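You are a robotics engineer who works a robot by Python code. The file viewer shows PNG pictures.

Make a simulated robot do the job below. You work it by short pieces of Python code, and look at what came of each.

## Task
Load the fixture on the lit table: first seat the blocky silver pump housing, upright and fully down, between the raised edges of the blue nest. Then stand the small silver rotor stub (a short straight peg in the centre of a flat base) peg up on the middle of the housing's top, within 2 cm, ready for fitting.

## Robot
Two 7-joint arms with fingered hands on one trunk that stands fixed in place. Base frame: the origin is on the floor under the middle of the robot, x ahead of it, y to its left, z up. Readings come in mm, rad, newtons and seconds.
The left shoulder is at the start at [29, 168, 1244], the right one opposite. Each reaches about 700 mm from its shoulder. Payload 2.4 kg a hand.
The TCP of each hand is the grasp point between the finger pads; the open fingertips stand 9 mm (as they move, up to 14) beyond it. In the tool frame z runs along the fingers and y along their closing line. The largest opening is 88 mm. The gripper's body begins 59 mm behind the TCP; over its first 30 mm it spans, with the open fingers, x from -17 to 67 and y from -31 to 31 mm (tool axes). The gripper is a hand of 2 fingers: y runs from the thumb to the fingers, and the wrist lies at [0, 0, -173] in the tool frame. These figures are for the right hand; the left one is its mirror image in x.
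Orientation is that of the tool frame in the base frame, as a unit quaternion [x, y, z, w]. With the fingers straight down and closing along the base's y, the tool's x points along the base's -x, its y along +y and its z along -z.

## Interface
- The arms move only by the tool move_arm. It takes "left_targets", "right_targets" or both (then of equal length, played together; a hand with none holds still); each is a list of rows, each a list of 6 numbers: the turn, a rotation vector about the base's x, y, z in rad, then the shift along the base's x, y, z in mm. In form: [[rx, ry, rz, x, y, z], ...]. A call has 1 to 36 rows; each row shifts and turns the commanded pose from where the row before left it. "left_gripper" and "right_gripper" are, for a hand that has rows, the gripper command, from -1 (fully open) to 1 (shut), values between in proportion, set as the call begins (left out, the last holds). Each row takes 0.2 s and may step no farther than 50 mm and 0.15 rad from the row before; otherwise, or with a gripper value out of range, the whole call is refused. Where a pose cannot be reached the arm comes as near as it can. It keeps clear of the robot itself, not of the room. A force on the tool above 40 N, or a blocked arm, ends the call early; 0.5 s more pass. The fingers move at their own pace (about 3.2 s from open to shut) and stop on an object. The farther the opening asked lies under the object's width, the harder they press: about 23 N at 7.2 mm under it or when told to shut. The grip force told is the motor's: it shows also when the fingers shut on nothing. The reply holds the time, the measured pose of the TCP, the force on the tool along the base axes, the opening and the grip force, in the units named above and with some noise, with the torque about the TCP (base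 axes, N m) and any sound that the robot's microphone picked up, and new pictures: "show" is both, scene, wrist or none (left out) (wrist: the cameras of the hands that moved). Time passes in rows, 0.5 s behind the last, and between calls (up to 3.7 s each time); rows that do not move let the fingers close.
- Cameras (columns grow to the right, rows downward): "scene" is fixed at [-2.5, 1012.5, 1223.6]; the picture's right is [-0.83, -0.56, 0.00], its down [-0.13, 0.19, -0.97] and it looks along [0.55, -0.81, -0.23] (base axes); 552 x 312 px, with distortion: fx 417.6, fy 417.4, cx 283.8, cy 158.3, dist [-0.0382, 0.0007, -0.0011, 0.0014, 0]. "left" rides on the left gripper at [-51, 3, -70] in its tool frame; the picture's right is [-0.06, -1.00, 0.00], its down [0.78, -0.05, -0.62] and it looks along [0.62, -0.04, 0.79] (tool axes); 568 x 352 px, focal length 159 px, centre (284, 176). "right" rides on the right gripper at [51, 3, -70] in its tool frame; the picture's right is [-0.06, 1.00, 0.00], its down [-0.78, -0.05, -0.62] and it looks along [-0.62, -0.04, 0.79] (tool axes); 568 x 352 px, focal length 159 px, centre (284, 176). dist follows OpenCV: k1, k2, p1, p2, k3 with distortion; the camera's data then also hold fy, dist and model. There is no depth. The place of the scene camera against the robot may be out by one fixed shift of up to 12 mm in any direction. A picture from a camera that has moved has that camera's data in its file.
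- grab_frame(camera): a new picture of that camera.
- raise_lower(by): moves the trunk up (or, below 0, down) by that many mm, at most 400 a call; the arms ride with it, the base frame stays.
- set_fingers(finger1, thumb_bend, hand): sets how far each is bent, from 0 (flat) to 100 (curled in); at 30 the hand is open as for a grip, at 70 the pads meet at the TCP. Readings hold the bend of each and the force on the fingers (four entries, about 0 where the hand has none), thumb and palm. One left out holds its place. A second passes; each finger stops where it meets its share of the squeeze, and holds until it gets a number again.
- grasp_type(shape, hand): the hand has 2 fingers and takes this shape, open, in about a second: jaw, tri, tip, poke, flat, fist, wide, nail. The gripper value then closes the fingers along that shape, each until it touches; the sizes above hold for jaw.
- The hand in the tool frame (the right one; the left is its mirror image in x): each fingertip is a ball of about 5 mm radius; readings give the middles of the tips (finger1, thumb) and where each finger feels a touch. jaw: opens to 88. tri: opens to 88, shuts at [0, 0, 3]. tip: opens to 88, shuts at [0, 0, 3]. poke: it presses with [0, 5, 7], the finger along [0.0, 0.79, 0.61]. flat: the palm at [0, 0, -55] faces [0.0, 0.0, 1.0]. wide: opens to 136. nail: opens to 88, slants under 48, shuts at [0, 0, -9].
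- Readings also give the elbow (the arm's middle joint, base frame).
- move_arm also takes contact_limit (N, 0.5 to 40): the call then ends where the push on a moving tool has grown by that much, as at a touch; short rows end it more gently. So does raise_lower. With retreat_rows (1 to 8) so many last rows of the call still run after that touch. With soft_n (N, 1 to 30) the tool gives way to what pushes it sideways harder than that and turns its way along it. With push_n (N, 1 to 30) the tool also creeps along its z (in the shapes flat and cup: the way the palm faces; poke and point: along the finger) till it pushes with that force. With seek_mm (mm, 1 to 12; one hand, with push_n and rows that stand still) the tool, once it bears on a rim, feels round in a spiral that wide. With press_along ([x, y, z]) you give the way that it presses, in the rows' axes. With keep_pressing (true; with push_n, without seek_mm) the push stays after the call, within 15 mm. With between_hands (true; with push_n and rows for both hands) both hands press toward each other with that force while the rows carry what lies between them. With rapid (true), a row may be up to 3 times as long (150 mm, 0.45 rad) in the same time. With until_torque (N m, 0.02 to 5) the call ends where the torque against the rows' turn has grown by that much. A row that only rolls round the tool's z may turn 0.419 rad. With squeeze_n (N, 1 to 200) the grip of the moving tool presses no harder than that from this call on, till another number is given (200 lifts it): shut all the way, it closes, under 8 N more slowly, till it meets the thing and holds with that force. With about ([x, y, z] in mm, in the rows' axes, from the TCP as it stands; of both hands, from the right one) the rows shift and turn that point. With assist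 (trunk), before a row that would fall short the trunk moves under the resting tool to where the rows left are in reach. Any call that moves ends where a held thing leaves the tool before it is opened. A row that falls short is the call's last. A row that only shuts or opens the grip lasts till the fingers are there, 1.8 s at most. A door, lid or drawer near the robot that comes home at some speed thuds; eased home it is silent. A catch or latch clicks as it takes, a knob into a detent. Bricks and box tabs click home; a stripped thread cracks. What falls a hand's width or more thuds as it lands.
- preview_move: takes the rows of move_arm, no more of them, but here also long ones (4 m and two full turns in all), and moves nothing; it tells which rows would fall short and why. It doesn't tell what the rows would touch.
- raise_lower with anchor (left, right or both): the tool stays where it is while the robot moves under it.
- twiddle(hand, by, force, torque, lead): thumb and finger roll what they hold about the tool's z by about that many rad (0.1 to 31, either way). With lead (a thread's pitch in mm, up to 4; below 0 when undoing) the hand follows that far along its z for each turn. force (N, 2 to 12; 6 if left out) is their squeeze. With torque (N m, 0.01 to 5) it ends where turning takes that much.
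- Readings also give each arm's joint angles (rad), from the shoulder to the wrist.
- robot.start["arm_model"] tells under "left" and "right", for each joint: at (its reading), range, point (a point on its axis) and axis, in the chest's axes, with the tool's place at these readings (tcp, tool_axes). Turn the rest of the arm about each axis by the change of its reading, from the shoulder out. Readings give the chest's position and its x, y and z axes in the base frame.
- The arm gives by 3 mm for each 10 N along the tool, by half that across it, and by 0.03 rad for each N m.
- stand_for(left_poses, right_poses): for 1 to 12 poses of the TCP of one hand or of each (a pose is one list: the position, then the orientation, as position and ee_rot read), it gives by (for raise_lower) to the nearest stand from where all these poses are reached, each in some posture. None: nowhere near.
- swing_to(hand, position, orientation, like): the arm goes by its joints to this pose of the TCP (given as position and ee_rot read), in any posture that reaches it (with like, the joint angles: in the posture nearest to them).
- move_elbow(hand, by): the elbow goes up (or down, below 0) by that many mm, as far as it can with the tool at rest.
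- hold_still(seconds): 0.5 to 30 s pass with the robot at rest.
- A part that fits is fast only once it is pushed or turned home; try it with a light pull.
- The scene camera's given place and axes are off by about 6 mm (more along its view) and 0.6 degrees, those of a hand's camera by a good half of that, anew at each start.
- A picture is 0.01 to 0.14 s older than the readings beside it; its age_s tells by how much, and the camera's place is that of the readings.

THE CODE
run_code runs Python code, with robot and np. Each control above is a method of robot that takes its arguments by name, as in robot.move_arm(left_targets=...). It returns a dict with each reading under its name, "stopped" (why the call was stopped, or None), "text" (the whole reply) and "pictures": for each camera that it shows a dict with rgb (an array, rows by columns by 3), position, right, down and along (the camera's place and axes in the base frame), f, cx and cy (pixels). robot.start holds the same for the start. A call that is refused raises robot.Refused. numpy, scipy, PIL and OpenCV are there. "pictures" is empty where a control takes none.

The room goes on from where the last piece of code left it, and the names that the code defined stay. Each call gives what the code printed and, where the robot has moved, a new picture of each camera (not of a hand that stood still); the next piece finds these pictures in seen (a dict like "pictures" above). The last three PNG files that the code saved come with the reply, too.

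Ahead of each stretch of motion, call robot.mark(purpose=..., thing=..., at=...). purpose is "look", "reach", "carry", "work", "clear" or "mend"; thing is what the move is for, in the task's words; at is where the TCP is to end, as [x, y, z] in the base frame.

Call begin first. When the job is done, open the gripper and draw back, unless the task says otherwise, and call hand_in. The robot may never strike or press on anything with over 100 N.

Request:
begin()

```text
The code runs in /workdir/runs/start0.
clock: 0.0
left_position: [252.6, 390.8, 1168.0]
left_ee_rot: [0.0, 1.0, 0.0, 0.001]
left_wrist_force: [-0.9, 0.2, 0.0]
left_ft_torque: [0.01, 0.04, 0.02]
left_finger_gap: 88.1
left_grip_force: 0.1
left_shape: jaw
left_bend: [30.0, 30.0]
left_finger forces: [0.0, 0.0, 0.0, 0.1, 0.1, 0.1]
left_fingertips: [[0.3, 48.8, 3.2], [0.0, -49.8, 3.3]]
left_joint angles: [-0.764, 1.443, 1.258, 2.005, 1.684, -2.016, 1.918]
left_elbow: [28.2, 438.2, 1232.8]
right_position: [357.2, 14.0, 1200.6]
right_ee_rot: [0.0, 1.0, -0.001, -0.001]
right_wrist_force: [-0.9, 0.4, -0.5]
right_ft_torque: [0.02, 0.01, 0.01]
right_finger_gap: 87.7
right_grip_force: 0.1
right_shape: jaw
right_bend: [30.0, 30.0]
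right_finger forces: [0.1, 0.1, 0.0, 0.0, 0.0, 0.0]
right_fingertips: [[0.8, 49.2, 4.1], [-0.3, -49.2, 3.3]]
right_joint angles: [1.651, 0.237, -1.134, 1.648, 1.651, -2.011, -0.133]
right_elbow: [297.4, -206.5, 1266.7]
trunk travel left (down, up): [-473.0, 377.0]
chest position: [12.7, 1.9, 1242.8]
chest axes: [[0.9992, -0.0003, -0.0401], [0.0002, 1.0, -0.0017], [0.0401, 0.0017, 0.9992]]
at 0 s; pictures: scene, right, left
```

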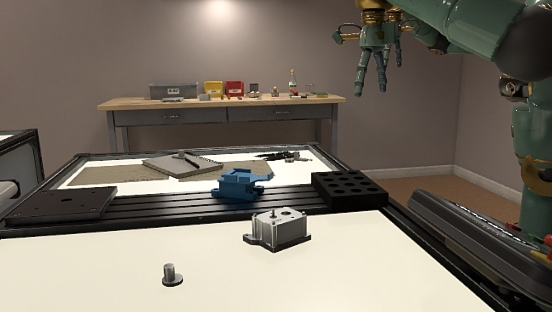

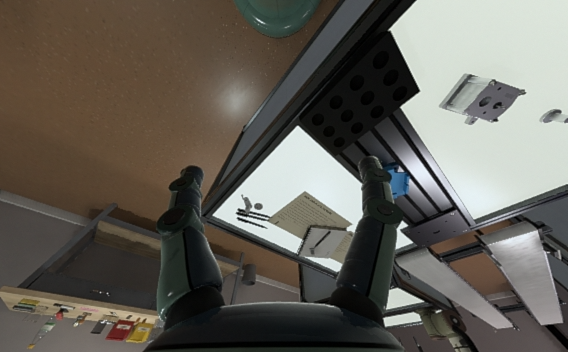

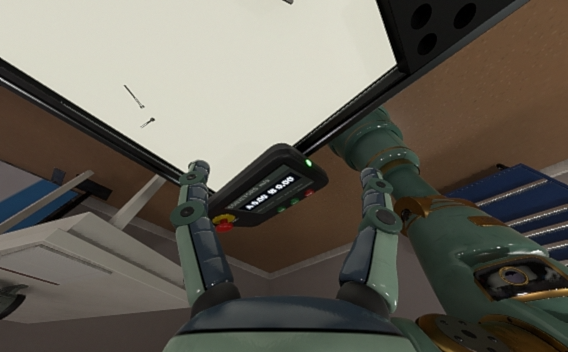

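```python
import numpy as np, cv2
from PIL import Image
print(robot.start.keys())
P0=robot.start['pictures']
for k,v in P0.items():
    print(k,{a:(b if a!='rgb' else b.shape) for a,b in v.items()})
print(robot.start['arm_model'])
def crop(p,x0,y0,x1,y1,s,name):
    im=p['rgb'] if isinstance(p,dict) else p
    c=cv2.resize(np.ascontiguousarray(im[y0:y1,x0:x1]),None,fx=s,fy=s,interpolation=cv2.INTER_CUBIC)
    Image.fromarray(c).save(name); return c
crop(P0['scene'],140,140,400,300,5,'a.png')
crop(P0['right'],340,30,568,230,5,'b.png')
crop(P0['scene'],0,0,552,312,3,'c.png')
```

```text
dict_keys(['stopped', 'text', 'clock', 'left_position', 'left_ee_rot', 'left_wrist_force', 'left_ft_torque', 'left_finger_gap', 'left_grip_force', 'left_shape', 'left_bend', 'left_finger forces', 'left_fingertips', 'left_joint angles', 'left_elbow', 'right_position', 'right_ee_rot', 'right_wrist_force', 'right_ft_torque', 'right_finger_gap', 'right_grip_force', 'right_shape', 'right_bend', 'right_finger forces', 'right_fingertips', 'right_joint angles', 'right_elbow', 'trunk travel left (down, up)', 'chest position', 'chest axes', 'pictures', 'arm_model'])
scene {'position': array([  -2.5, 1012.5, 1223.6]), 'right': array([-0.8271, -0.562 ,  0.    ]), 'down': array([-0.1282,  0.1887, -0.9736]), 'along': array([ 0.5472, -0.8053, -0.2281]), 'f': 417.6, 'cx': 283.8, 'cy': 158.3, 'fy': 417.4, 'dist': array([-0.0382,  0.0007, -0.0011,  0.0014,  0.    ]), 'model': 'radial', 'age_s': 0.07, 'rgb': (312, 552, 3)}
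right {'position': array([ 306.6,   18. , 1270.7]), 'right': array([ 6.250e-02,  9.981e-01, -8.000e-04]), 'down': array([ 0.7857, -0.0487,  0.6168]), 'along': array([ 0.6155, -0.0392, -0.7872]), 'f': 159.2, 'cx': 284.0, 'cy': 176.0, 'age_s': 0.032, 'rgb': (352, 568, 3)}
left {'position': array([ 303.1,  392.3, 1237.3]), 'right': array([ 6.23e-02, -9.98e-01,  9.00e-04]), 'down': array([-0.7829, -0.0483,  0.6203]), 'along': array([-0.6191, -0.0394, -0.7844]), 'f': 159.2, 'cx': 284.0, 'cy': 176.0, 'age_s': 0.04, 'rgb': (352, 568, 3)}
{'left': {'at': [-0.7648, 1.44304, 1.25821, 2.00591, 1.68389, -2.01568, 1.91829], 'range': [[-1.15192, 2.96706], [-0.40143, 2.56563], [-2.56563, 2.56563], [0.03491, 2.51327], [-2.86234, 2.86234], [-2.00713, 2.00713], [-3.00197, 3.00197]], 'point': [[16.6, 101.7, 0.5], [16.6, 165.7, 0.6], [9.4, 246.2, -6.8], [16.8, 437.3, -11.0], [91.0, 438.7, 29.4], [231.8, 386.3, 108.3], [234.1, 386.4, 53.3]], 'axis': [[0.0001, -1.0, -0.0017], [0.7234, 0.0012, -0.6904], [0.088, -0.992, 0.0905], [0.4778, -0.0377, -0.8777], [-0.8297, 0.3088, -0.465], [-0.3407, -0.94, -0.0165], [-0.042, -0.0023, 0.9991]], 'slides': [False, False, False, False, False, False, False], 'tcp': [239.1, 386.7, -64.7], 'tool_axes': [[-0.9991, 0.0005, -0.042], [0.0004, 1.0, 0.0023], [0.042, 0.0023, -0.9991]]}, 'right': {'at': [1.65056, 0.23719, -1.13464, 1.64829, 1.65126, -2.01114, -0.13299], 'range': [[-1.15192, 2.96706], [-0.40143, 2.56563], [-2.56563, 2.56563], [0.03491, 2.51327], [-2.86234, 2.86234], [-2.00713, 2.00713], [-3.00197, 3.00197]], 'point': [[16.6, -105.8, 0.1], [16.6, -169.9, 0.0], [95.2, -189.0, 6.5], [283.4, -209.3, 33.7], [318.5, -142.3, 71.3], [335.7, 9.8, 144.7], [338.0, 9.9, 89.8]], 'axis': [[0.0001, -1.0, -0.0017], [0.0824, 0.0017, -0.9966], [0.9687, -0.235, 0.0797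], [-0.1736, -0.4121, 0.8945], [0.1018, 0.8959, 0.4325], [0.9903, -0.1324, 0.0413], [0.0419, 0.0018, -0.9991]], 'slides': [False, False, False, False, False, False, False], 'tcp': [343.0, 10.1, -28.2], 'tool_axes': [[-0.9991, -0.0002, -0.0419], [-0.0003, 1.0, 0.0018], [0.0419, 0.0018, -0.9991]]}}
at 0 s; pictures: a.png, b.png, c.png
```

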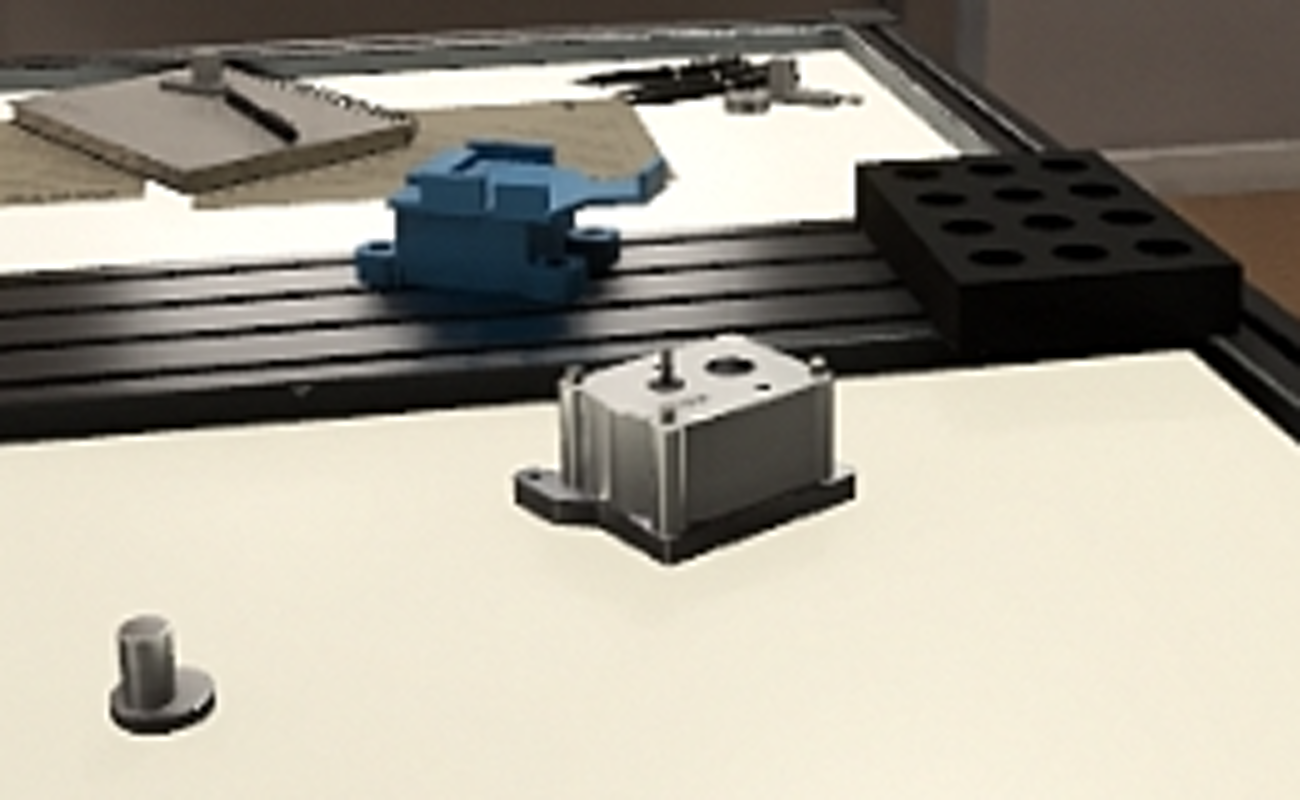

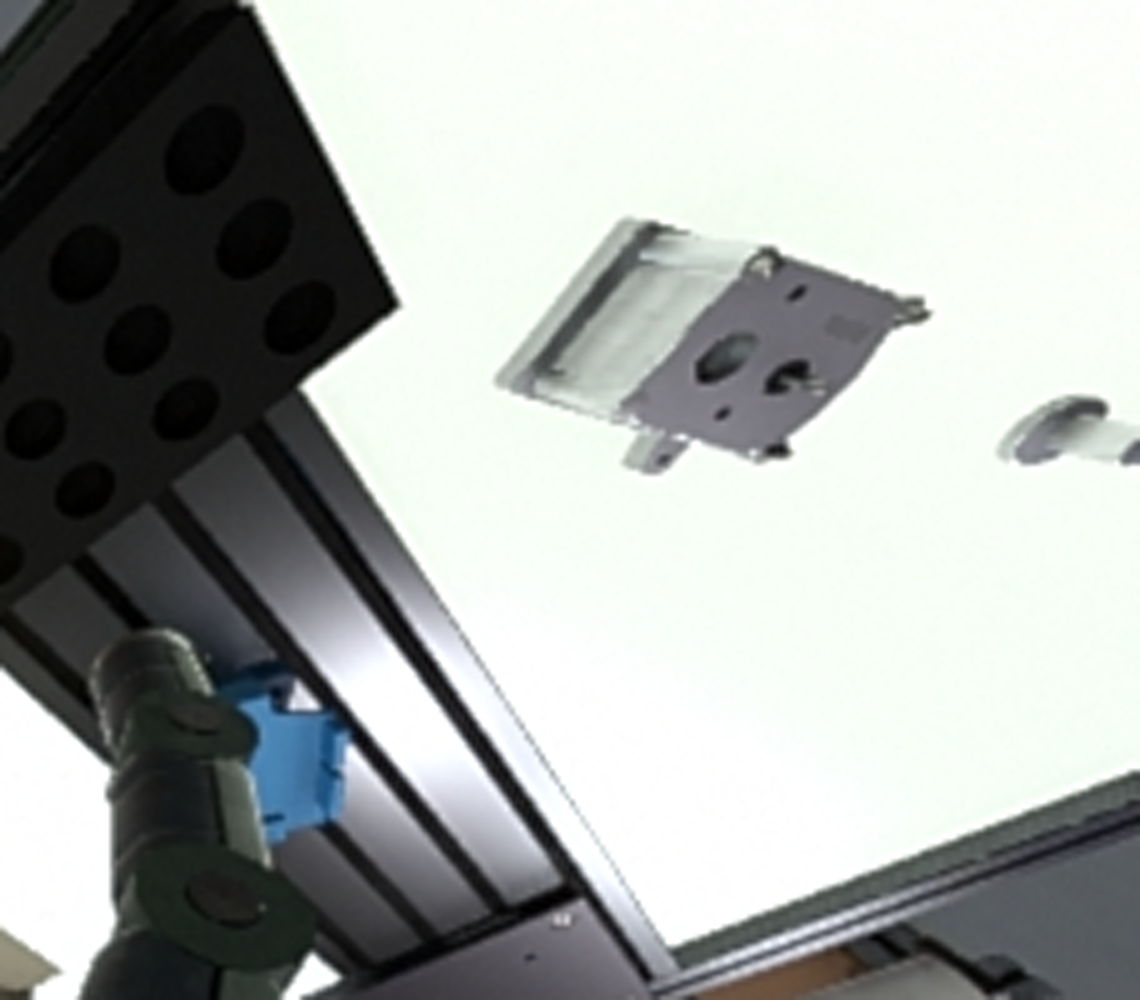

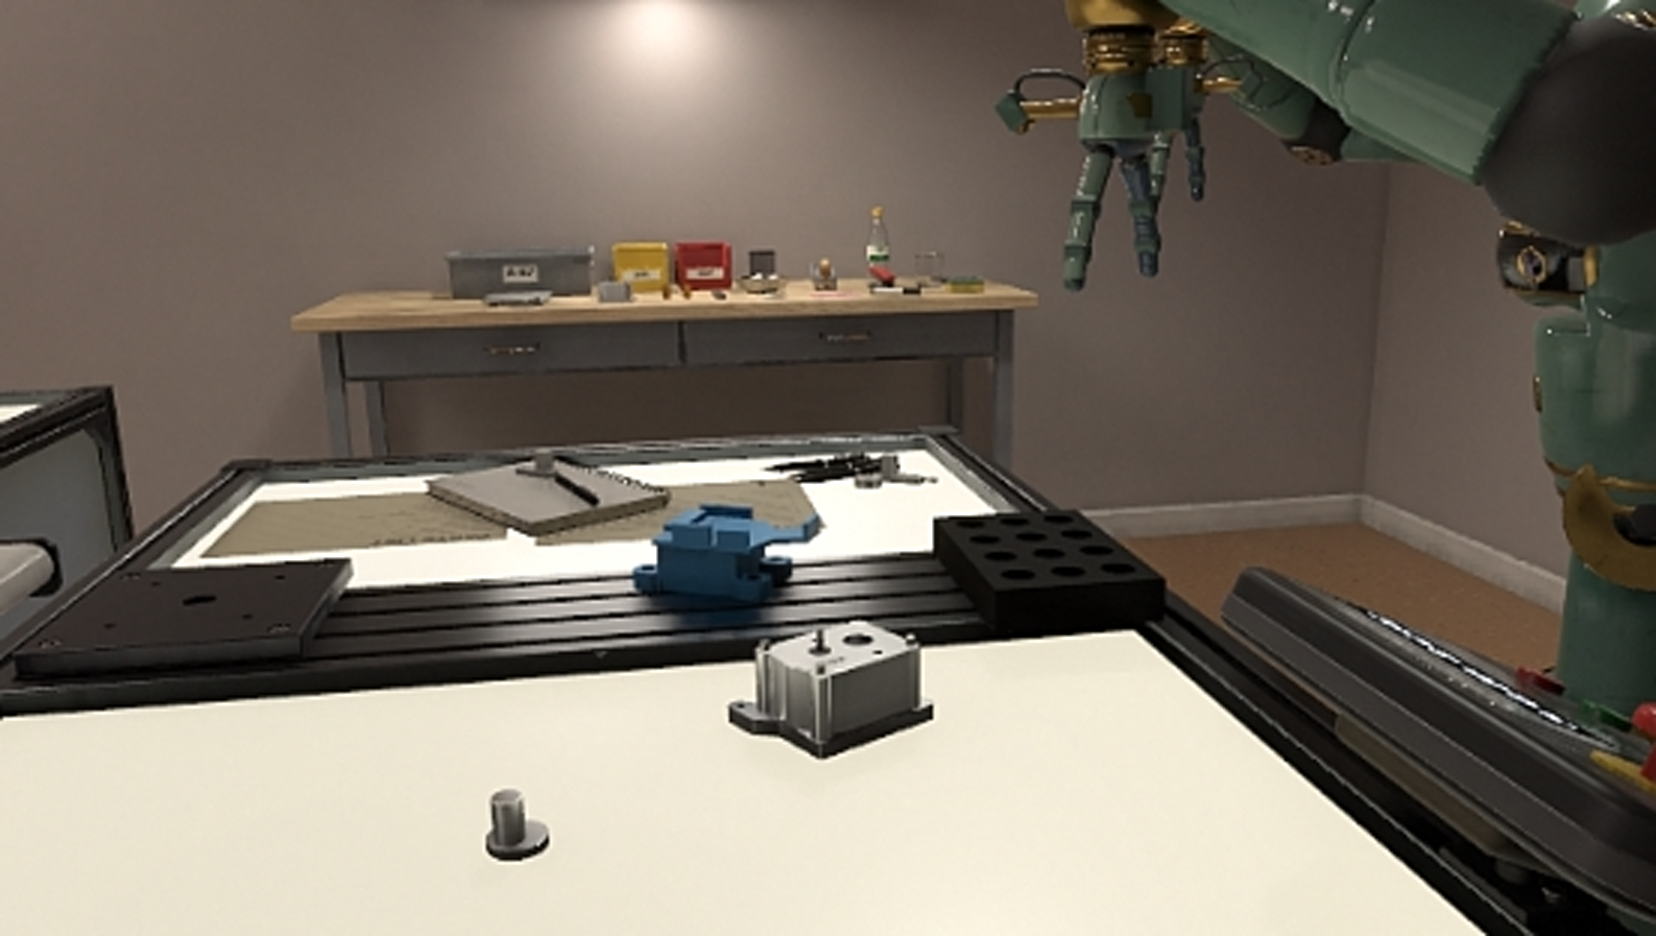

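```python
def grab(cam,n=8):
    L=[]
    for i in range(n):
        r=robot.grab_frame(camera=cam)
        p=r['pictures'][cam] if 'pictures' in r else r
        L.append(p)
    q=dict(L[-1]); q['rgbf']=np.mean([l['rgb'].astype(np.float32) for l in L],0); q['rgb']=np.clip(q['rgbf']+.5,0,255).astype(np.uint8)
    for k in ('position','right','down','along'): q[k]=np.mean([np.array(l[k]) for l in L],0)
    return q
def ray(p,u,v):
    f=p['f'];fy=p.get('fy',f)
    if 'dist' in p:
        K=np.array([[f,0,p['cx']],[0,fy,p['cy']],[0,0,1]])
        x,y=cv2.undistortPoints(np.array([[[u,v]]],float),K,np.array(p['dist'],float))[0,0]
    else: x=(u-p['cx'])/f;y=(v-p['cy'])/fy
    d=np.array(p['right'])*x+np.array(p['down'])*y+np.array(p['along'])
    return np.array(p['position'],float),d/np.linalg.norm(d)
def proj(p,X):
    X=np.atleast_2d(np.array(X,float))-p['position']
    z=X@p['along'];x=X@p['right']/z;y=X@p['down']/z
    if 'dist' in p:
        k1,k2,p1,p2,k3=p['dist'];r2=x*x+y*y;c=1+k1*r2+k2*r2*r2+k3*r2**3
        x,y=x*c+2*p1*x*y+p2*(r2+2*x*x),y*c+p1*(r2+2*y*y)+2*p2*x*y
    return np.stack([p['cx']+p['f']*x,p['cy']+p.get('fy',p['f'])*y],1)
def tri(*obs):
    A=np.zeros((3,3));b=np.zeros(3);R=[]
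    for p,u,v in obs:
        o,d=ray(p,u,v);M=np.eye(3)-np.outer(d,d);A+=M;b+=M@o;R.append((o,M))
    X=np.linalg.solve(A,b)
    return X.round(1),[round(float(np.linalg.norm(M@(X-o))),1) for o,M in R]
def onz(p,u,v,z):
    o,d=ray(p,u,v);return (o+d*(z-o[2])/d[2]).round(1)
S0=grab('scene',12);R0=grab('right',12);L0=grab('left',8)
print(R0['position'],R0['along'])
crop(S0,200,155,320,260,10,'a.png')
crop(R0,430,55,568,145,10,'b.png')
crop(R0,220,150,430,280,6,'c.png')
sc=lambda x,y:(S0,140+(x+.5)/5-.5,140+(y+.5)/5-.5)
rc=lambda x,y:(R0,340+(x+.5)/5-.5,30+(y+.5)/5-.5)
print('big hole',tri(sc(730,367),rc(727,358)))
print('pin base',tri(sc(666,383),rc(787,377)))
print('pin top',tri(sc(666,350),rc(822,388)))
print('small hole',tri(sc(763,387),rc(796,293)))
print('stub base',tri(sc(162,697),rc(1055,428)))
print('rack corner',tri(sc(958,283),rc(398,303)))
print('lug',tri(sc(533,475),rc(664,458)))
```

```text
[ 306.6   18.  1270.7] [ 0.6155 -0.0392 -0.7872]
big hole (array([408. , 398.3, 943.3]), [2.8, 2.8])
pin base (array([417. , 426.6, 943.6]), [3.2, 3.2])
pin top (array([417.3, 426.5, 956.5]), [2.9, 2.9])
small hole (array([386.7, 408.1, 943.1]), [2.9, 2.9])
stub base (array([464. , 629.1, 894.2]), [3.1, 3.1])
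rack corner (array([381.7, 263.6, 944.2]), [3.9, 3.9])
lug (array([464. , 447.3, 902.9]), [3.4, 3.4])
at 0 s; pictures: a.png, b.png, c.png
```

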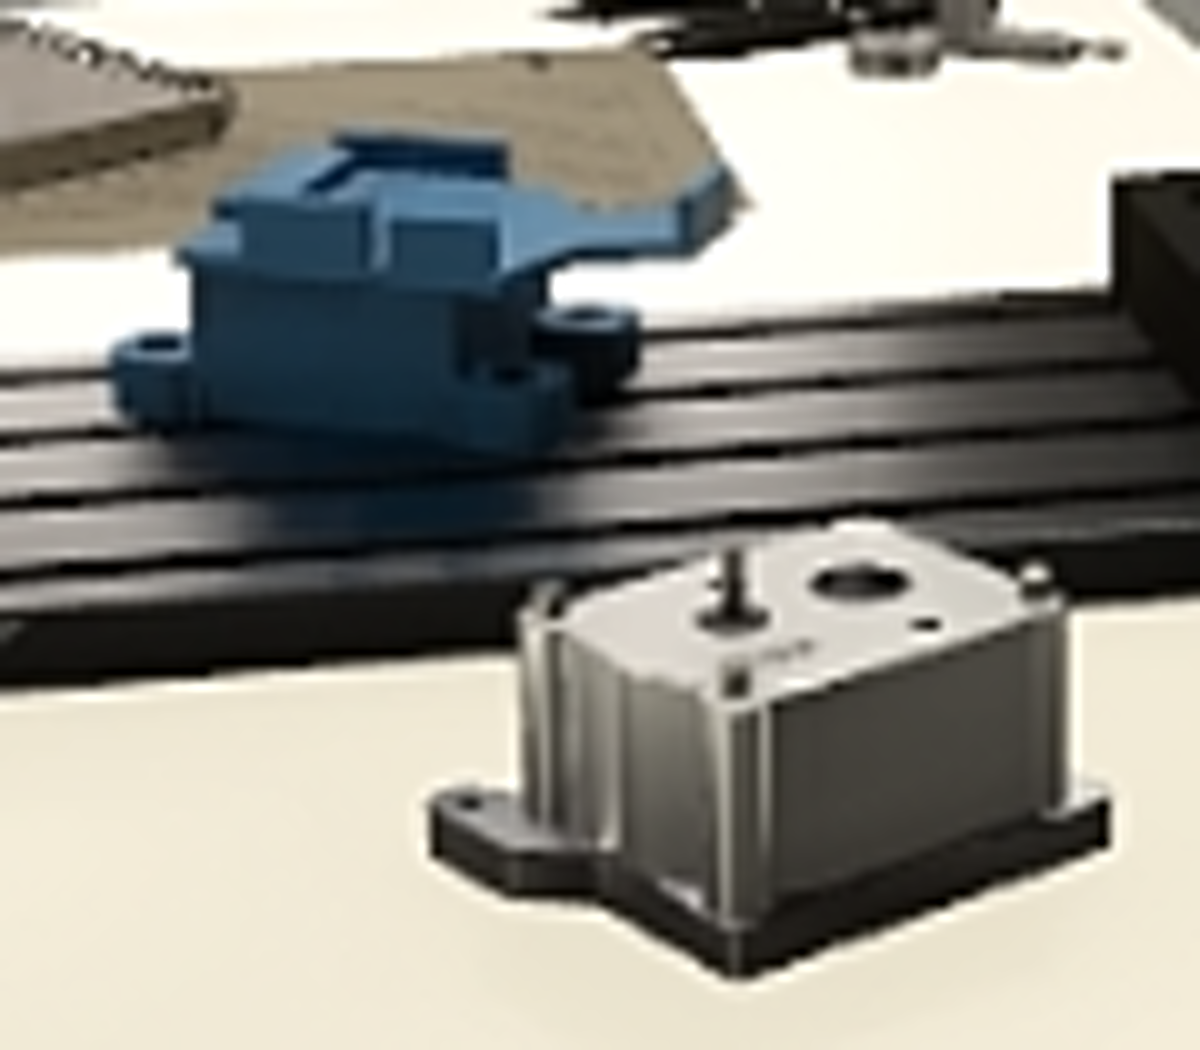

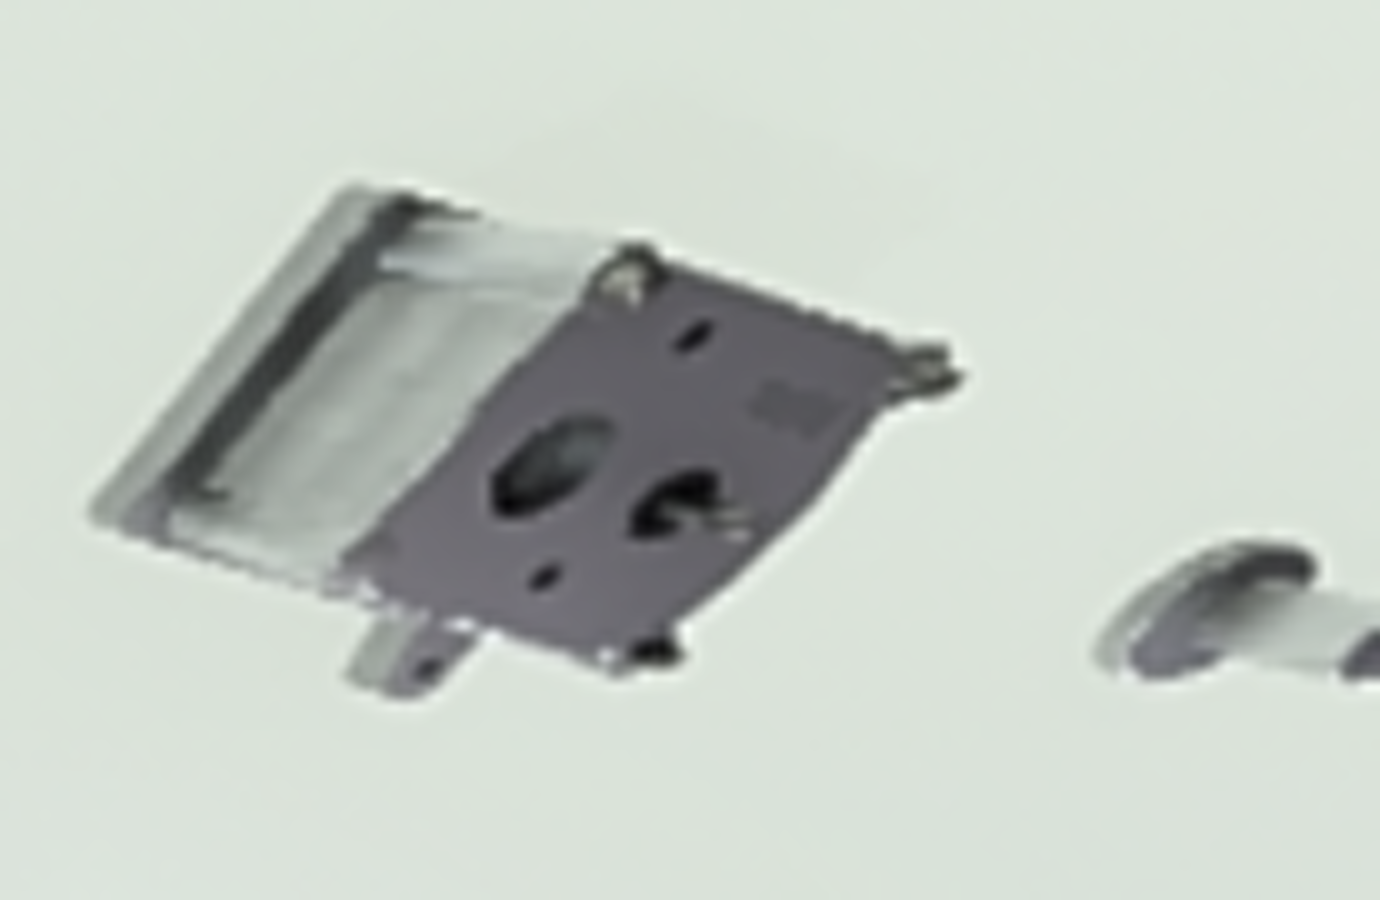

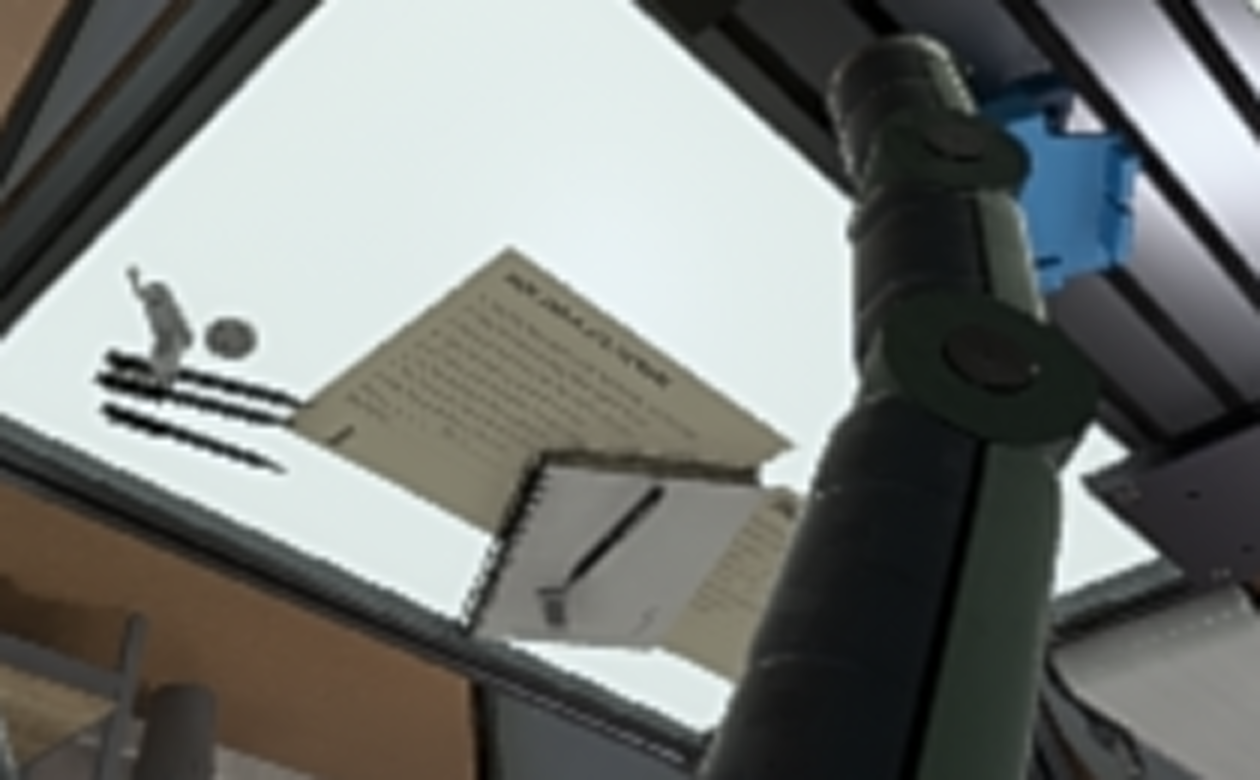

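```python
def rect(p,z,x0,x1,y0,y1,s=5,grid=20):
    # top view: up = +x, left = +y
    xs=np.arange(x1,x0,-1/s);ys=np.arange(y1,y0,-1/s)
    X,Y=np.meshgrid(xs,ys,indexing='ij')
    uv=proj(p,np.stack([X.ravel(),Y.ravel(),np.full(X.size,z)],1)).astype(np.float32)
    im=cv2.remap(p['rgb'],uv[:,0].reshape(X.shape),uv[:,1].reshape(X.shape),cv2.INTER_CUBIC)
    im=np.ascontiguousarray(im)
    if grid:
        o=im.copy()
        for x in range(int(np.ceil(x0/grid))*grid,int(x1),grid):
            r=int(round((x1-x)*s));cv2.line(o,(0,r),(im.shape[1],r),(255,0,0),1);cv2.putText(o,str(x),(2,r-2),0,.45,(255,0,0),1);cv2.putText(im,str(x),(2,r-2),0,.45,(255,0,0),1)
        for y in range(int(np.ceil(y0/grid))*grid,int(y1),grid):
            c=int(round((y1-y)*s));cv2.line(o,(c,0),(c,im.shape[0]),(255,0,0),1);cv2.putText(o,str(y),(c+2,12),0,.45,(255,0,0),1);cv2.putText(im,str(y),(c+2,12),0,.45,(255,0,0),1)
        im=cv2.addWeighted(im,.7,o,.3,0)
    return im
def save(im,n): Image.fromarray(im).save(n)
s10=lambda x,y:(S0,200+(x+.5)/10-.5,155+(y+.5)/10-.5)
r10=lambda x,y:(R0,430+(x+.5)/10-.5,55+(y+.5)/10-.5)
r6=lambda x,y:(R0,220+(x+.5)/6-.5,150+(y+.5)/6-.5)
print('screw a',tri(s10(1035,580),r10(628,275)))
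print('screw b',tri(s10(738,678),r10(925,368)))
print('screw c',tri(s10(548,598),r10(652,650)))
print('flange corner bottom',tri(s10(1110,845),r10(345,185)))
print('nest near corner',tri(s10(495,280),r6(1118,135)))
crop(R0,370,150,430,215,16,'c.png')
save(np.hstack([rect(S0,943,340,500,340,500,4),rect(R0,943,340,500,340,500,4)]),'a.png')
save(np.hstack([rect(S0,955,460,640,200,380,4),rect(R0,955,460,640,200,380,4)]),'b.png')
```

```text
screw a (array([376. , 385.9, 946.6]), [4.0, 4.0])
screw b (array([395.4, 453.8, 945. ]), [4.1, 4.1])
screw c (array([446.5, 442.8, 945.1]), [4.2, 4.2])
flange corner bottom (array([365.7, 376.3, 893.3]), [2.7, 2.7])
nest near corner (array([566.6, 309.2, 953. ]), [4.2, 4.2])
at 0 s; pictures: c.png, a.png, b.png
```

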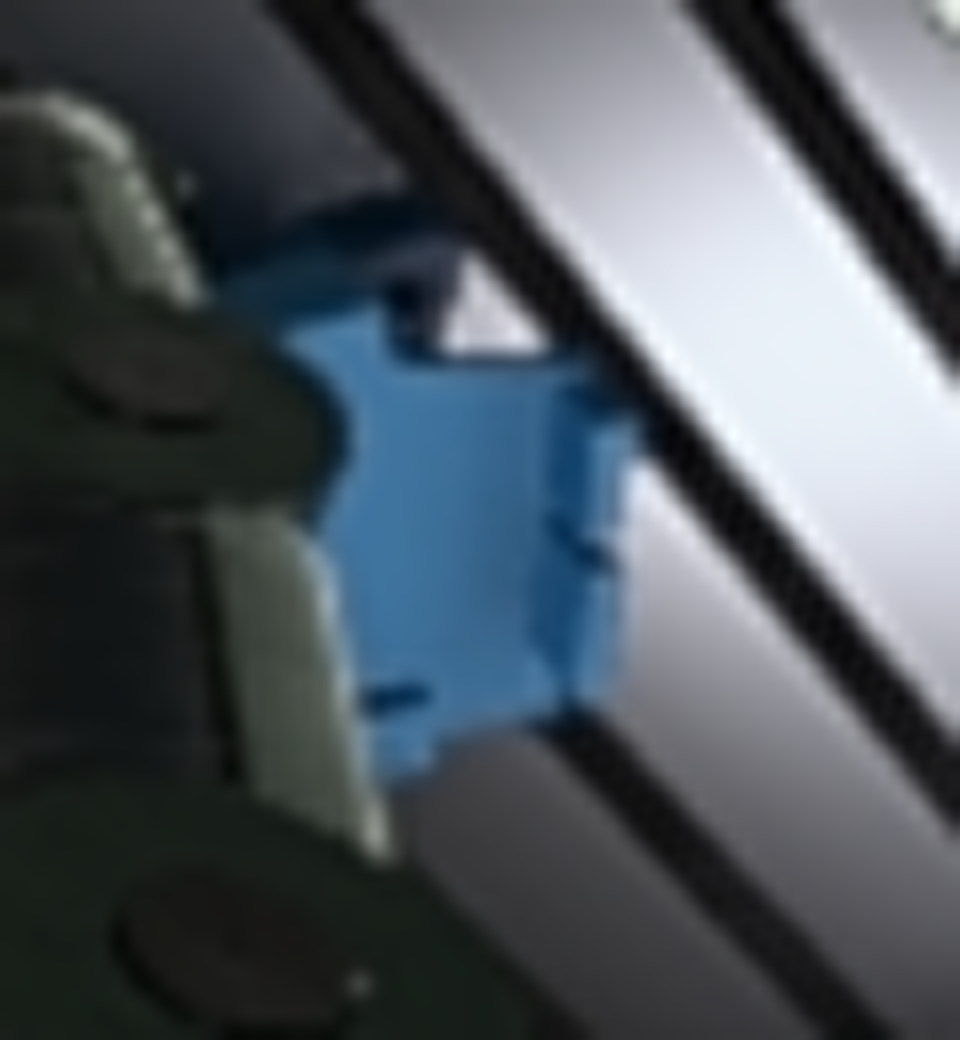

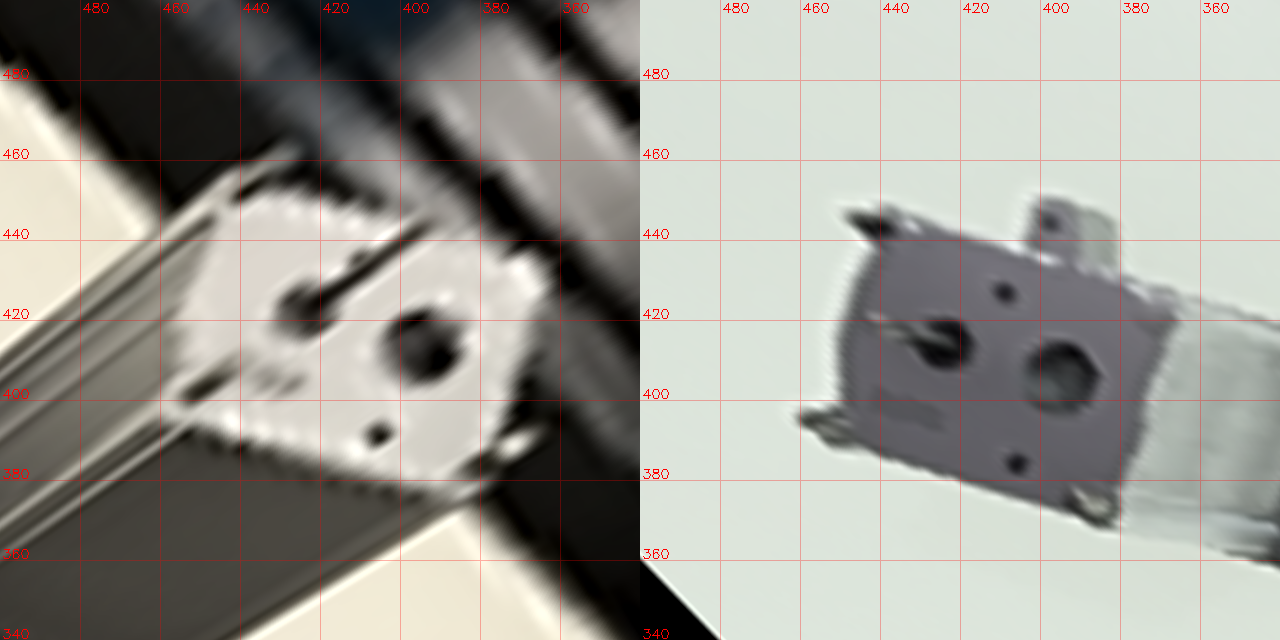

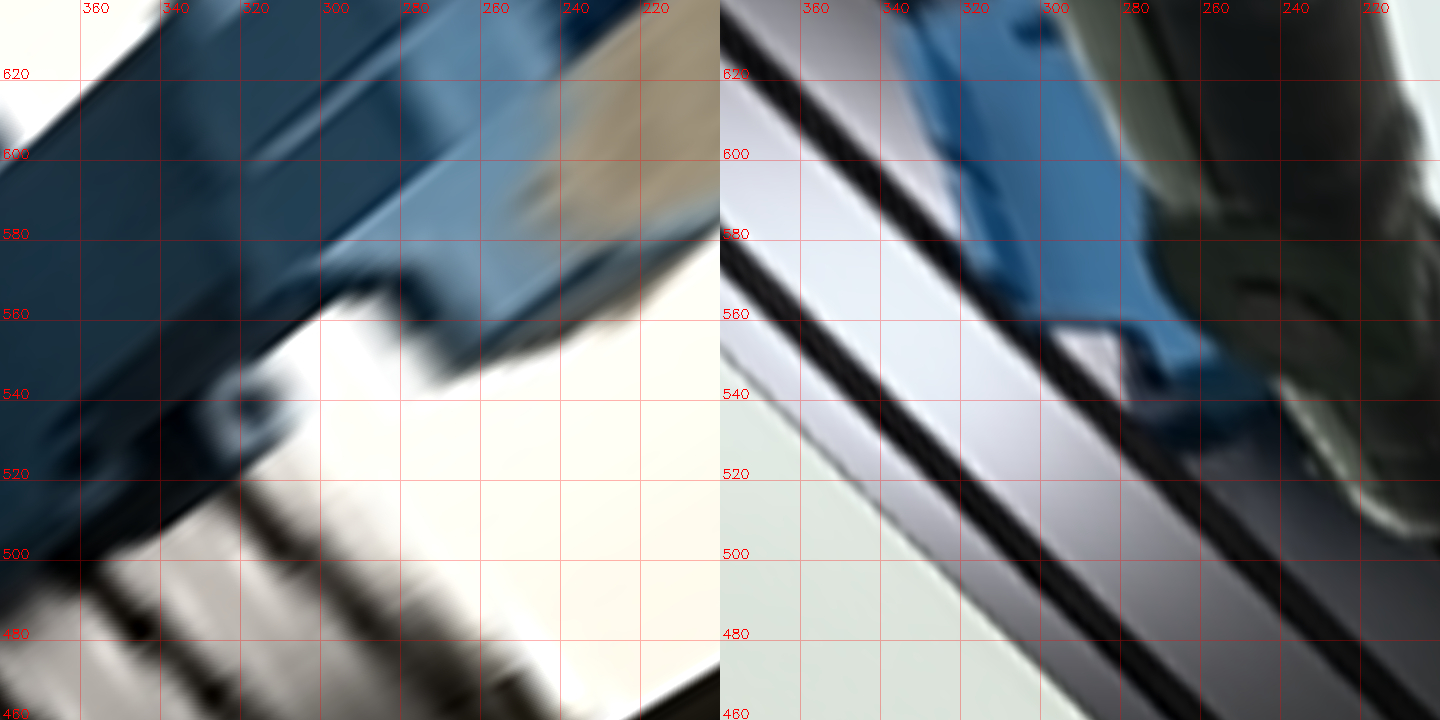

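```python
from scipy.spatial.transform import Rotation as Rot
for n,(x,y) in dict(c1=(1110,848),c2=(740,983),c3=(598,900),c4=(510,897),c5=(430,855)).items(): print(n,onz(*s10(x,y),893))
for n,(x,y) in dict(c1=(345,185),c0=(85,520),lug=(345,675)).items(): print(n,onz(*r10(x,y),893))
print('nest tops')
for n,(x,y) in dict(A1=(243,207),A2=(368,207),B1=(388,222),B2=(497,222),C1=(683,205),C2=(728,170),D1=(335,138),D2=(505,147),E1=(305,188),E2=(352,155),E3=(215,200)).items(): print(n,onz(*s10(x,y),967))
def Rtool(yaw,tilt=0,tdir=0):
    # yaw: direction of tool y (deg); tilt fingers toward direction tdir
    a=np.radians(yaw);y=np.array([np.cos(a),np.sin(a),0]);z=np.array([0,0,-1.]);R=Rot.from_matrix(np.stack([np.cross(y,z),y,z],1))
    t=np.radians(tdir);ax=np.array([np.sin(t),-np.cos(t),0])
    return Rot.from_rotvec(ax*np.radians(tilt))*R
def pose(p,R): return list(map(float,p))+list(map(float,R.as_quat()))
for name,p,td in (('housing',[410,412,925],33),('nest',[600,280,990],11),('nest hi',[600,280,1050],11),('stub',[464,629,912],47)):
    for tilt in (0,15,30,45):
        out=[]
        for yaw in (-16,164,-70,110,20,200):
            r=robot.stand_for(left_poses=[pose(p,Rtool(yaw,tilt,td))]);out.append(r.get('by'))
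        print(name,tilt,out)
print(r)
```

```text
c1 [369.  375.4 893. ]
c2 [393.8 461.7 893. ]
c3 [435.3 448.6 893. ]
c4 [449.6 456.7 893. ]
c5 [473.7 450.7 893. ]
c1 [363.3 374.7 893. ]
c0 [425.7 356.7 893. ]
lug [465.7 437.  893. ]
nest tops
A1 [631.  325.4 967. ]
A2 [607.2 309.2 967. ]
B1 [595.2 316.4 967. ]
B2 [574.7 302.4 967. ]
C1 [548.4 267.  967. ]
C2 [558.  235.9 967. ]
D1 [655.1 265.5 967. ]
D2 [615.3 248.9 967. ]
E1 [630.2 304.8 967. ]
E2 [641.  275.6 967. ]
E3 [640.4 324.6 967. ]
housing 0 [-200.0, -200.0, -200.0, -200.0, -200.0, -200.0]
housing 15 [-100.0, -100.0, -100.0, -100.0, -100.0, -100.0]
housing 30 [0.0, 0.0, 0.0, 0.0, 0.0, 0.0]
housing 45 [0.0, 0.0, 0.0, 0.0, 0.0, 0.0]
nest 0 [None, None, None, None, None, None]
nest 15 [None, None, None, None, None, None]
nest 30 [-100.0, -100.0, -100.0, -100.0, -100.0, -100.0]
nest 45 [-200.0, -200.0, -200.0, -200.0, -200.0, -200.0]
nest hi 0 [None, None, None, None, None, None]
nest hi 15 [None, None, None, None, None, None]
nest hi 30 [-100.0, -100.0, -100.0, -100.0, -100.0, -100.0]
nest hi 45 [-100.0, -100.0, -100.0, -100.0, -100.0, -100.0]
stub 0 [None, None, None, None, None, None]
stub 15 [None, None, None, None, None, None]
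stub 30 [None, None, None, None, None, None]
stub 45 [-200.0, -200.0, -200.0, -200.0, -200.0, -200.0]
{'stopped': None, 'text': 'by: -200.0', 'by': -200.0, 'pictures': {}}
at 0 s; pictures: scene
```

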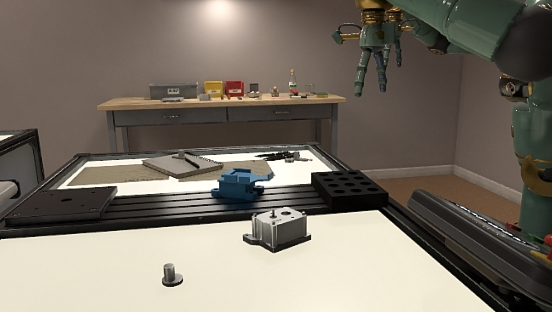

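```python
from scipy.spatial.transform import Slerp
crop(L0,180,120,400,250,6,'a.png');crop(S0,390,160,552,312,7,'b.png')
for by in (-100,-120,-150):
    sh=np.array([29,168,1244+by])
    for name,p,R in (('housing',[410,412,925],Rtool(164,35,74)),('nest',[597,280,987],Rtool(110,35,20)),('stub',[464,629,912],Rtool(137,55,47)),('top',[590,278,1025],Rtool(105,55,15))):
        w=np.array(p)+R.apply([0,0,-173]);print(by,name,w.round(),np.linalg.norm(w-sh).round())
st=robot.start
def cur(r=None):
    r=r or st
    return np.array(r['left_position'],float),Rot.from_quat(r['left_ee_rot'])
def path_rows(p0,R0_,wps,n=None,step=35,rstep=0.11,smooth=True):
    # wps: list of (pos,Rot); eased flowing path
    from scipy.interpolate import PchipInterpolator
    P=[np.array(p0,float)]+[np.array(w[0],float) for w in wps];Rs=[R0_]+[w[1] for w in wps]
    d=[max(np.linalg.norm(P[i+1]-P[i])/step,(Rs[i+1]*Rs[i].inv()).magnitude()/rstep,1e-3) for i in range(len(wps))]
    T=np.r_[0,np.cumsum(d)]
    n=n or max(2,int(np.ceil(T[-1]*1.25)))
    s=np.linspace(0,1,n+1)
    if smooth: s=0.5*s+0.5*(3*s*s-2*s**3)
    t=np.clip(s*T[-1],0,T[-1])
    pp=PchipInterpolator(T,np.array(P))(t);rr=Slerp(T,Rot.concatenate(Rs))(t)
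    return [list(map(float,np.r_[(rr[i+1]*rr[i].inv()).as_rotvec(),pp[i+1]-pp[i]])) for i in range(n)]
p,R=cur()
rows=path_rows(p,R,[([392,350,1140],Rtool(164,35,74))])
print(len(rows));print(robot.preview_move(left_targets=rows)['text'])
```

```text
-100 housing [ 383.  317. 1067.] 391.0
-100 nest [ 504.  246. 1129.] 481.0
-100 stub [ 367.  525. 1011.] 510.0
-100 top [ 453.  241. 1124.] 431.0
-120 housing [ 383.  317. 1067.] 388.0
-120 nest [ 504.  246. 1129.] 481.0
-120 stub [ 367.  525. 1011.] 505.0
-120 top [ 453.  241. 1124.] 430.0
-150 housing [ 383.  317. 1067.] 385.0
-150 nest [ 504.  246. 1129.] 482.0
-150 stub [ 367.  525. 1011.] 499.0
-150 top [ 453.  241. 1124.] 431.0
17
left hand would fall short: row 12, 13, 14, 15, 16, 17 (row 12: joint 1, 7 at its end (1 is at the shoulder); short by 11.0 mm and 0.105 rad; another posture of the arm reaches the last pose; with assist the robot looks for a place from which the rows are in reach)
left fingertips at the last pose, as now bent (base frame): [[344.0, 364.0, 1138.0], [439.0, 336.0, 1138.0]]
at 0 s; pictures: scene, a.png, b.png
```

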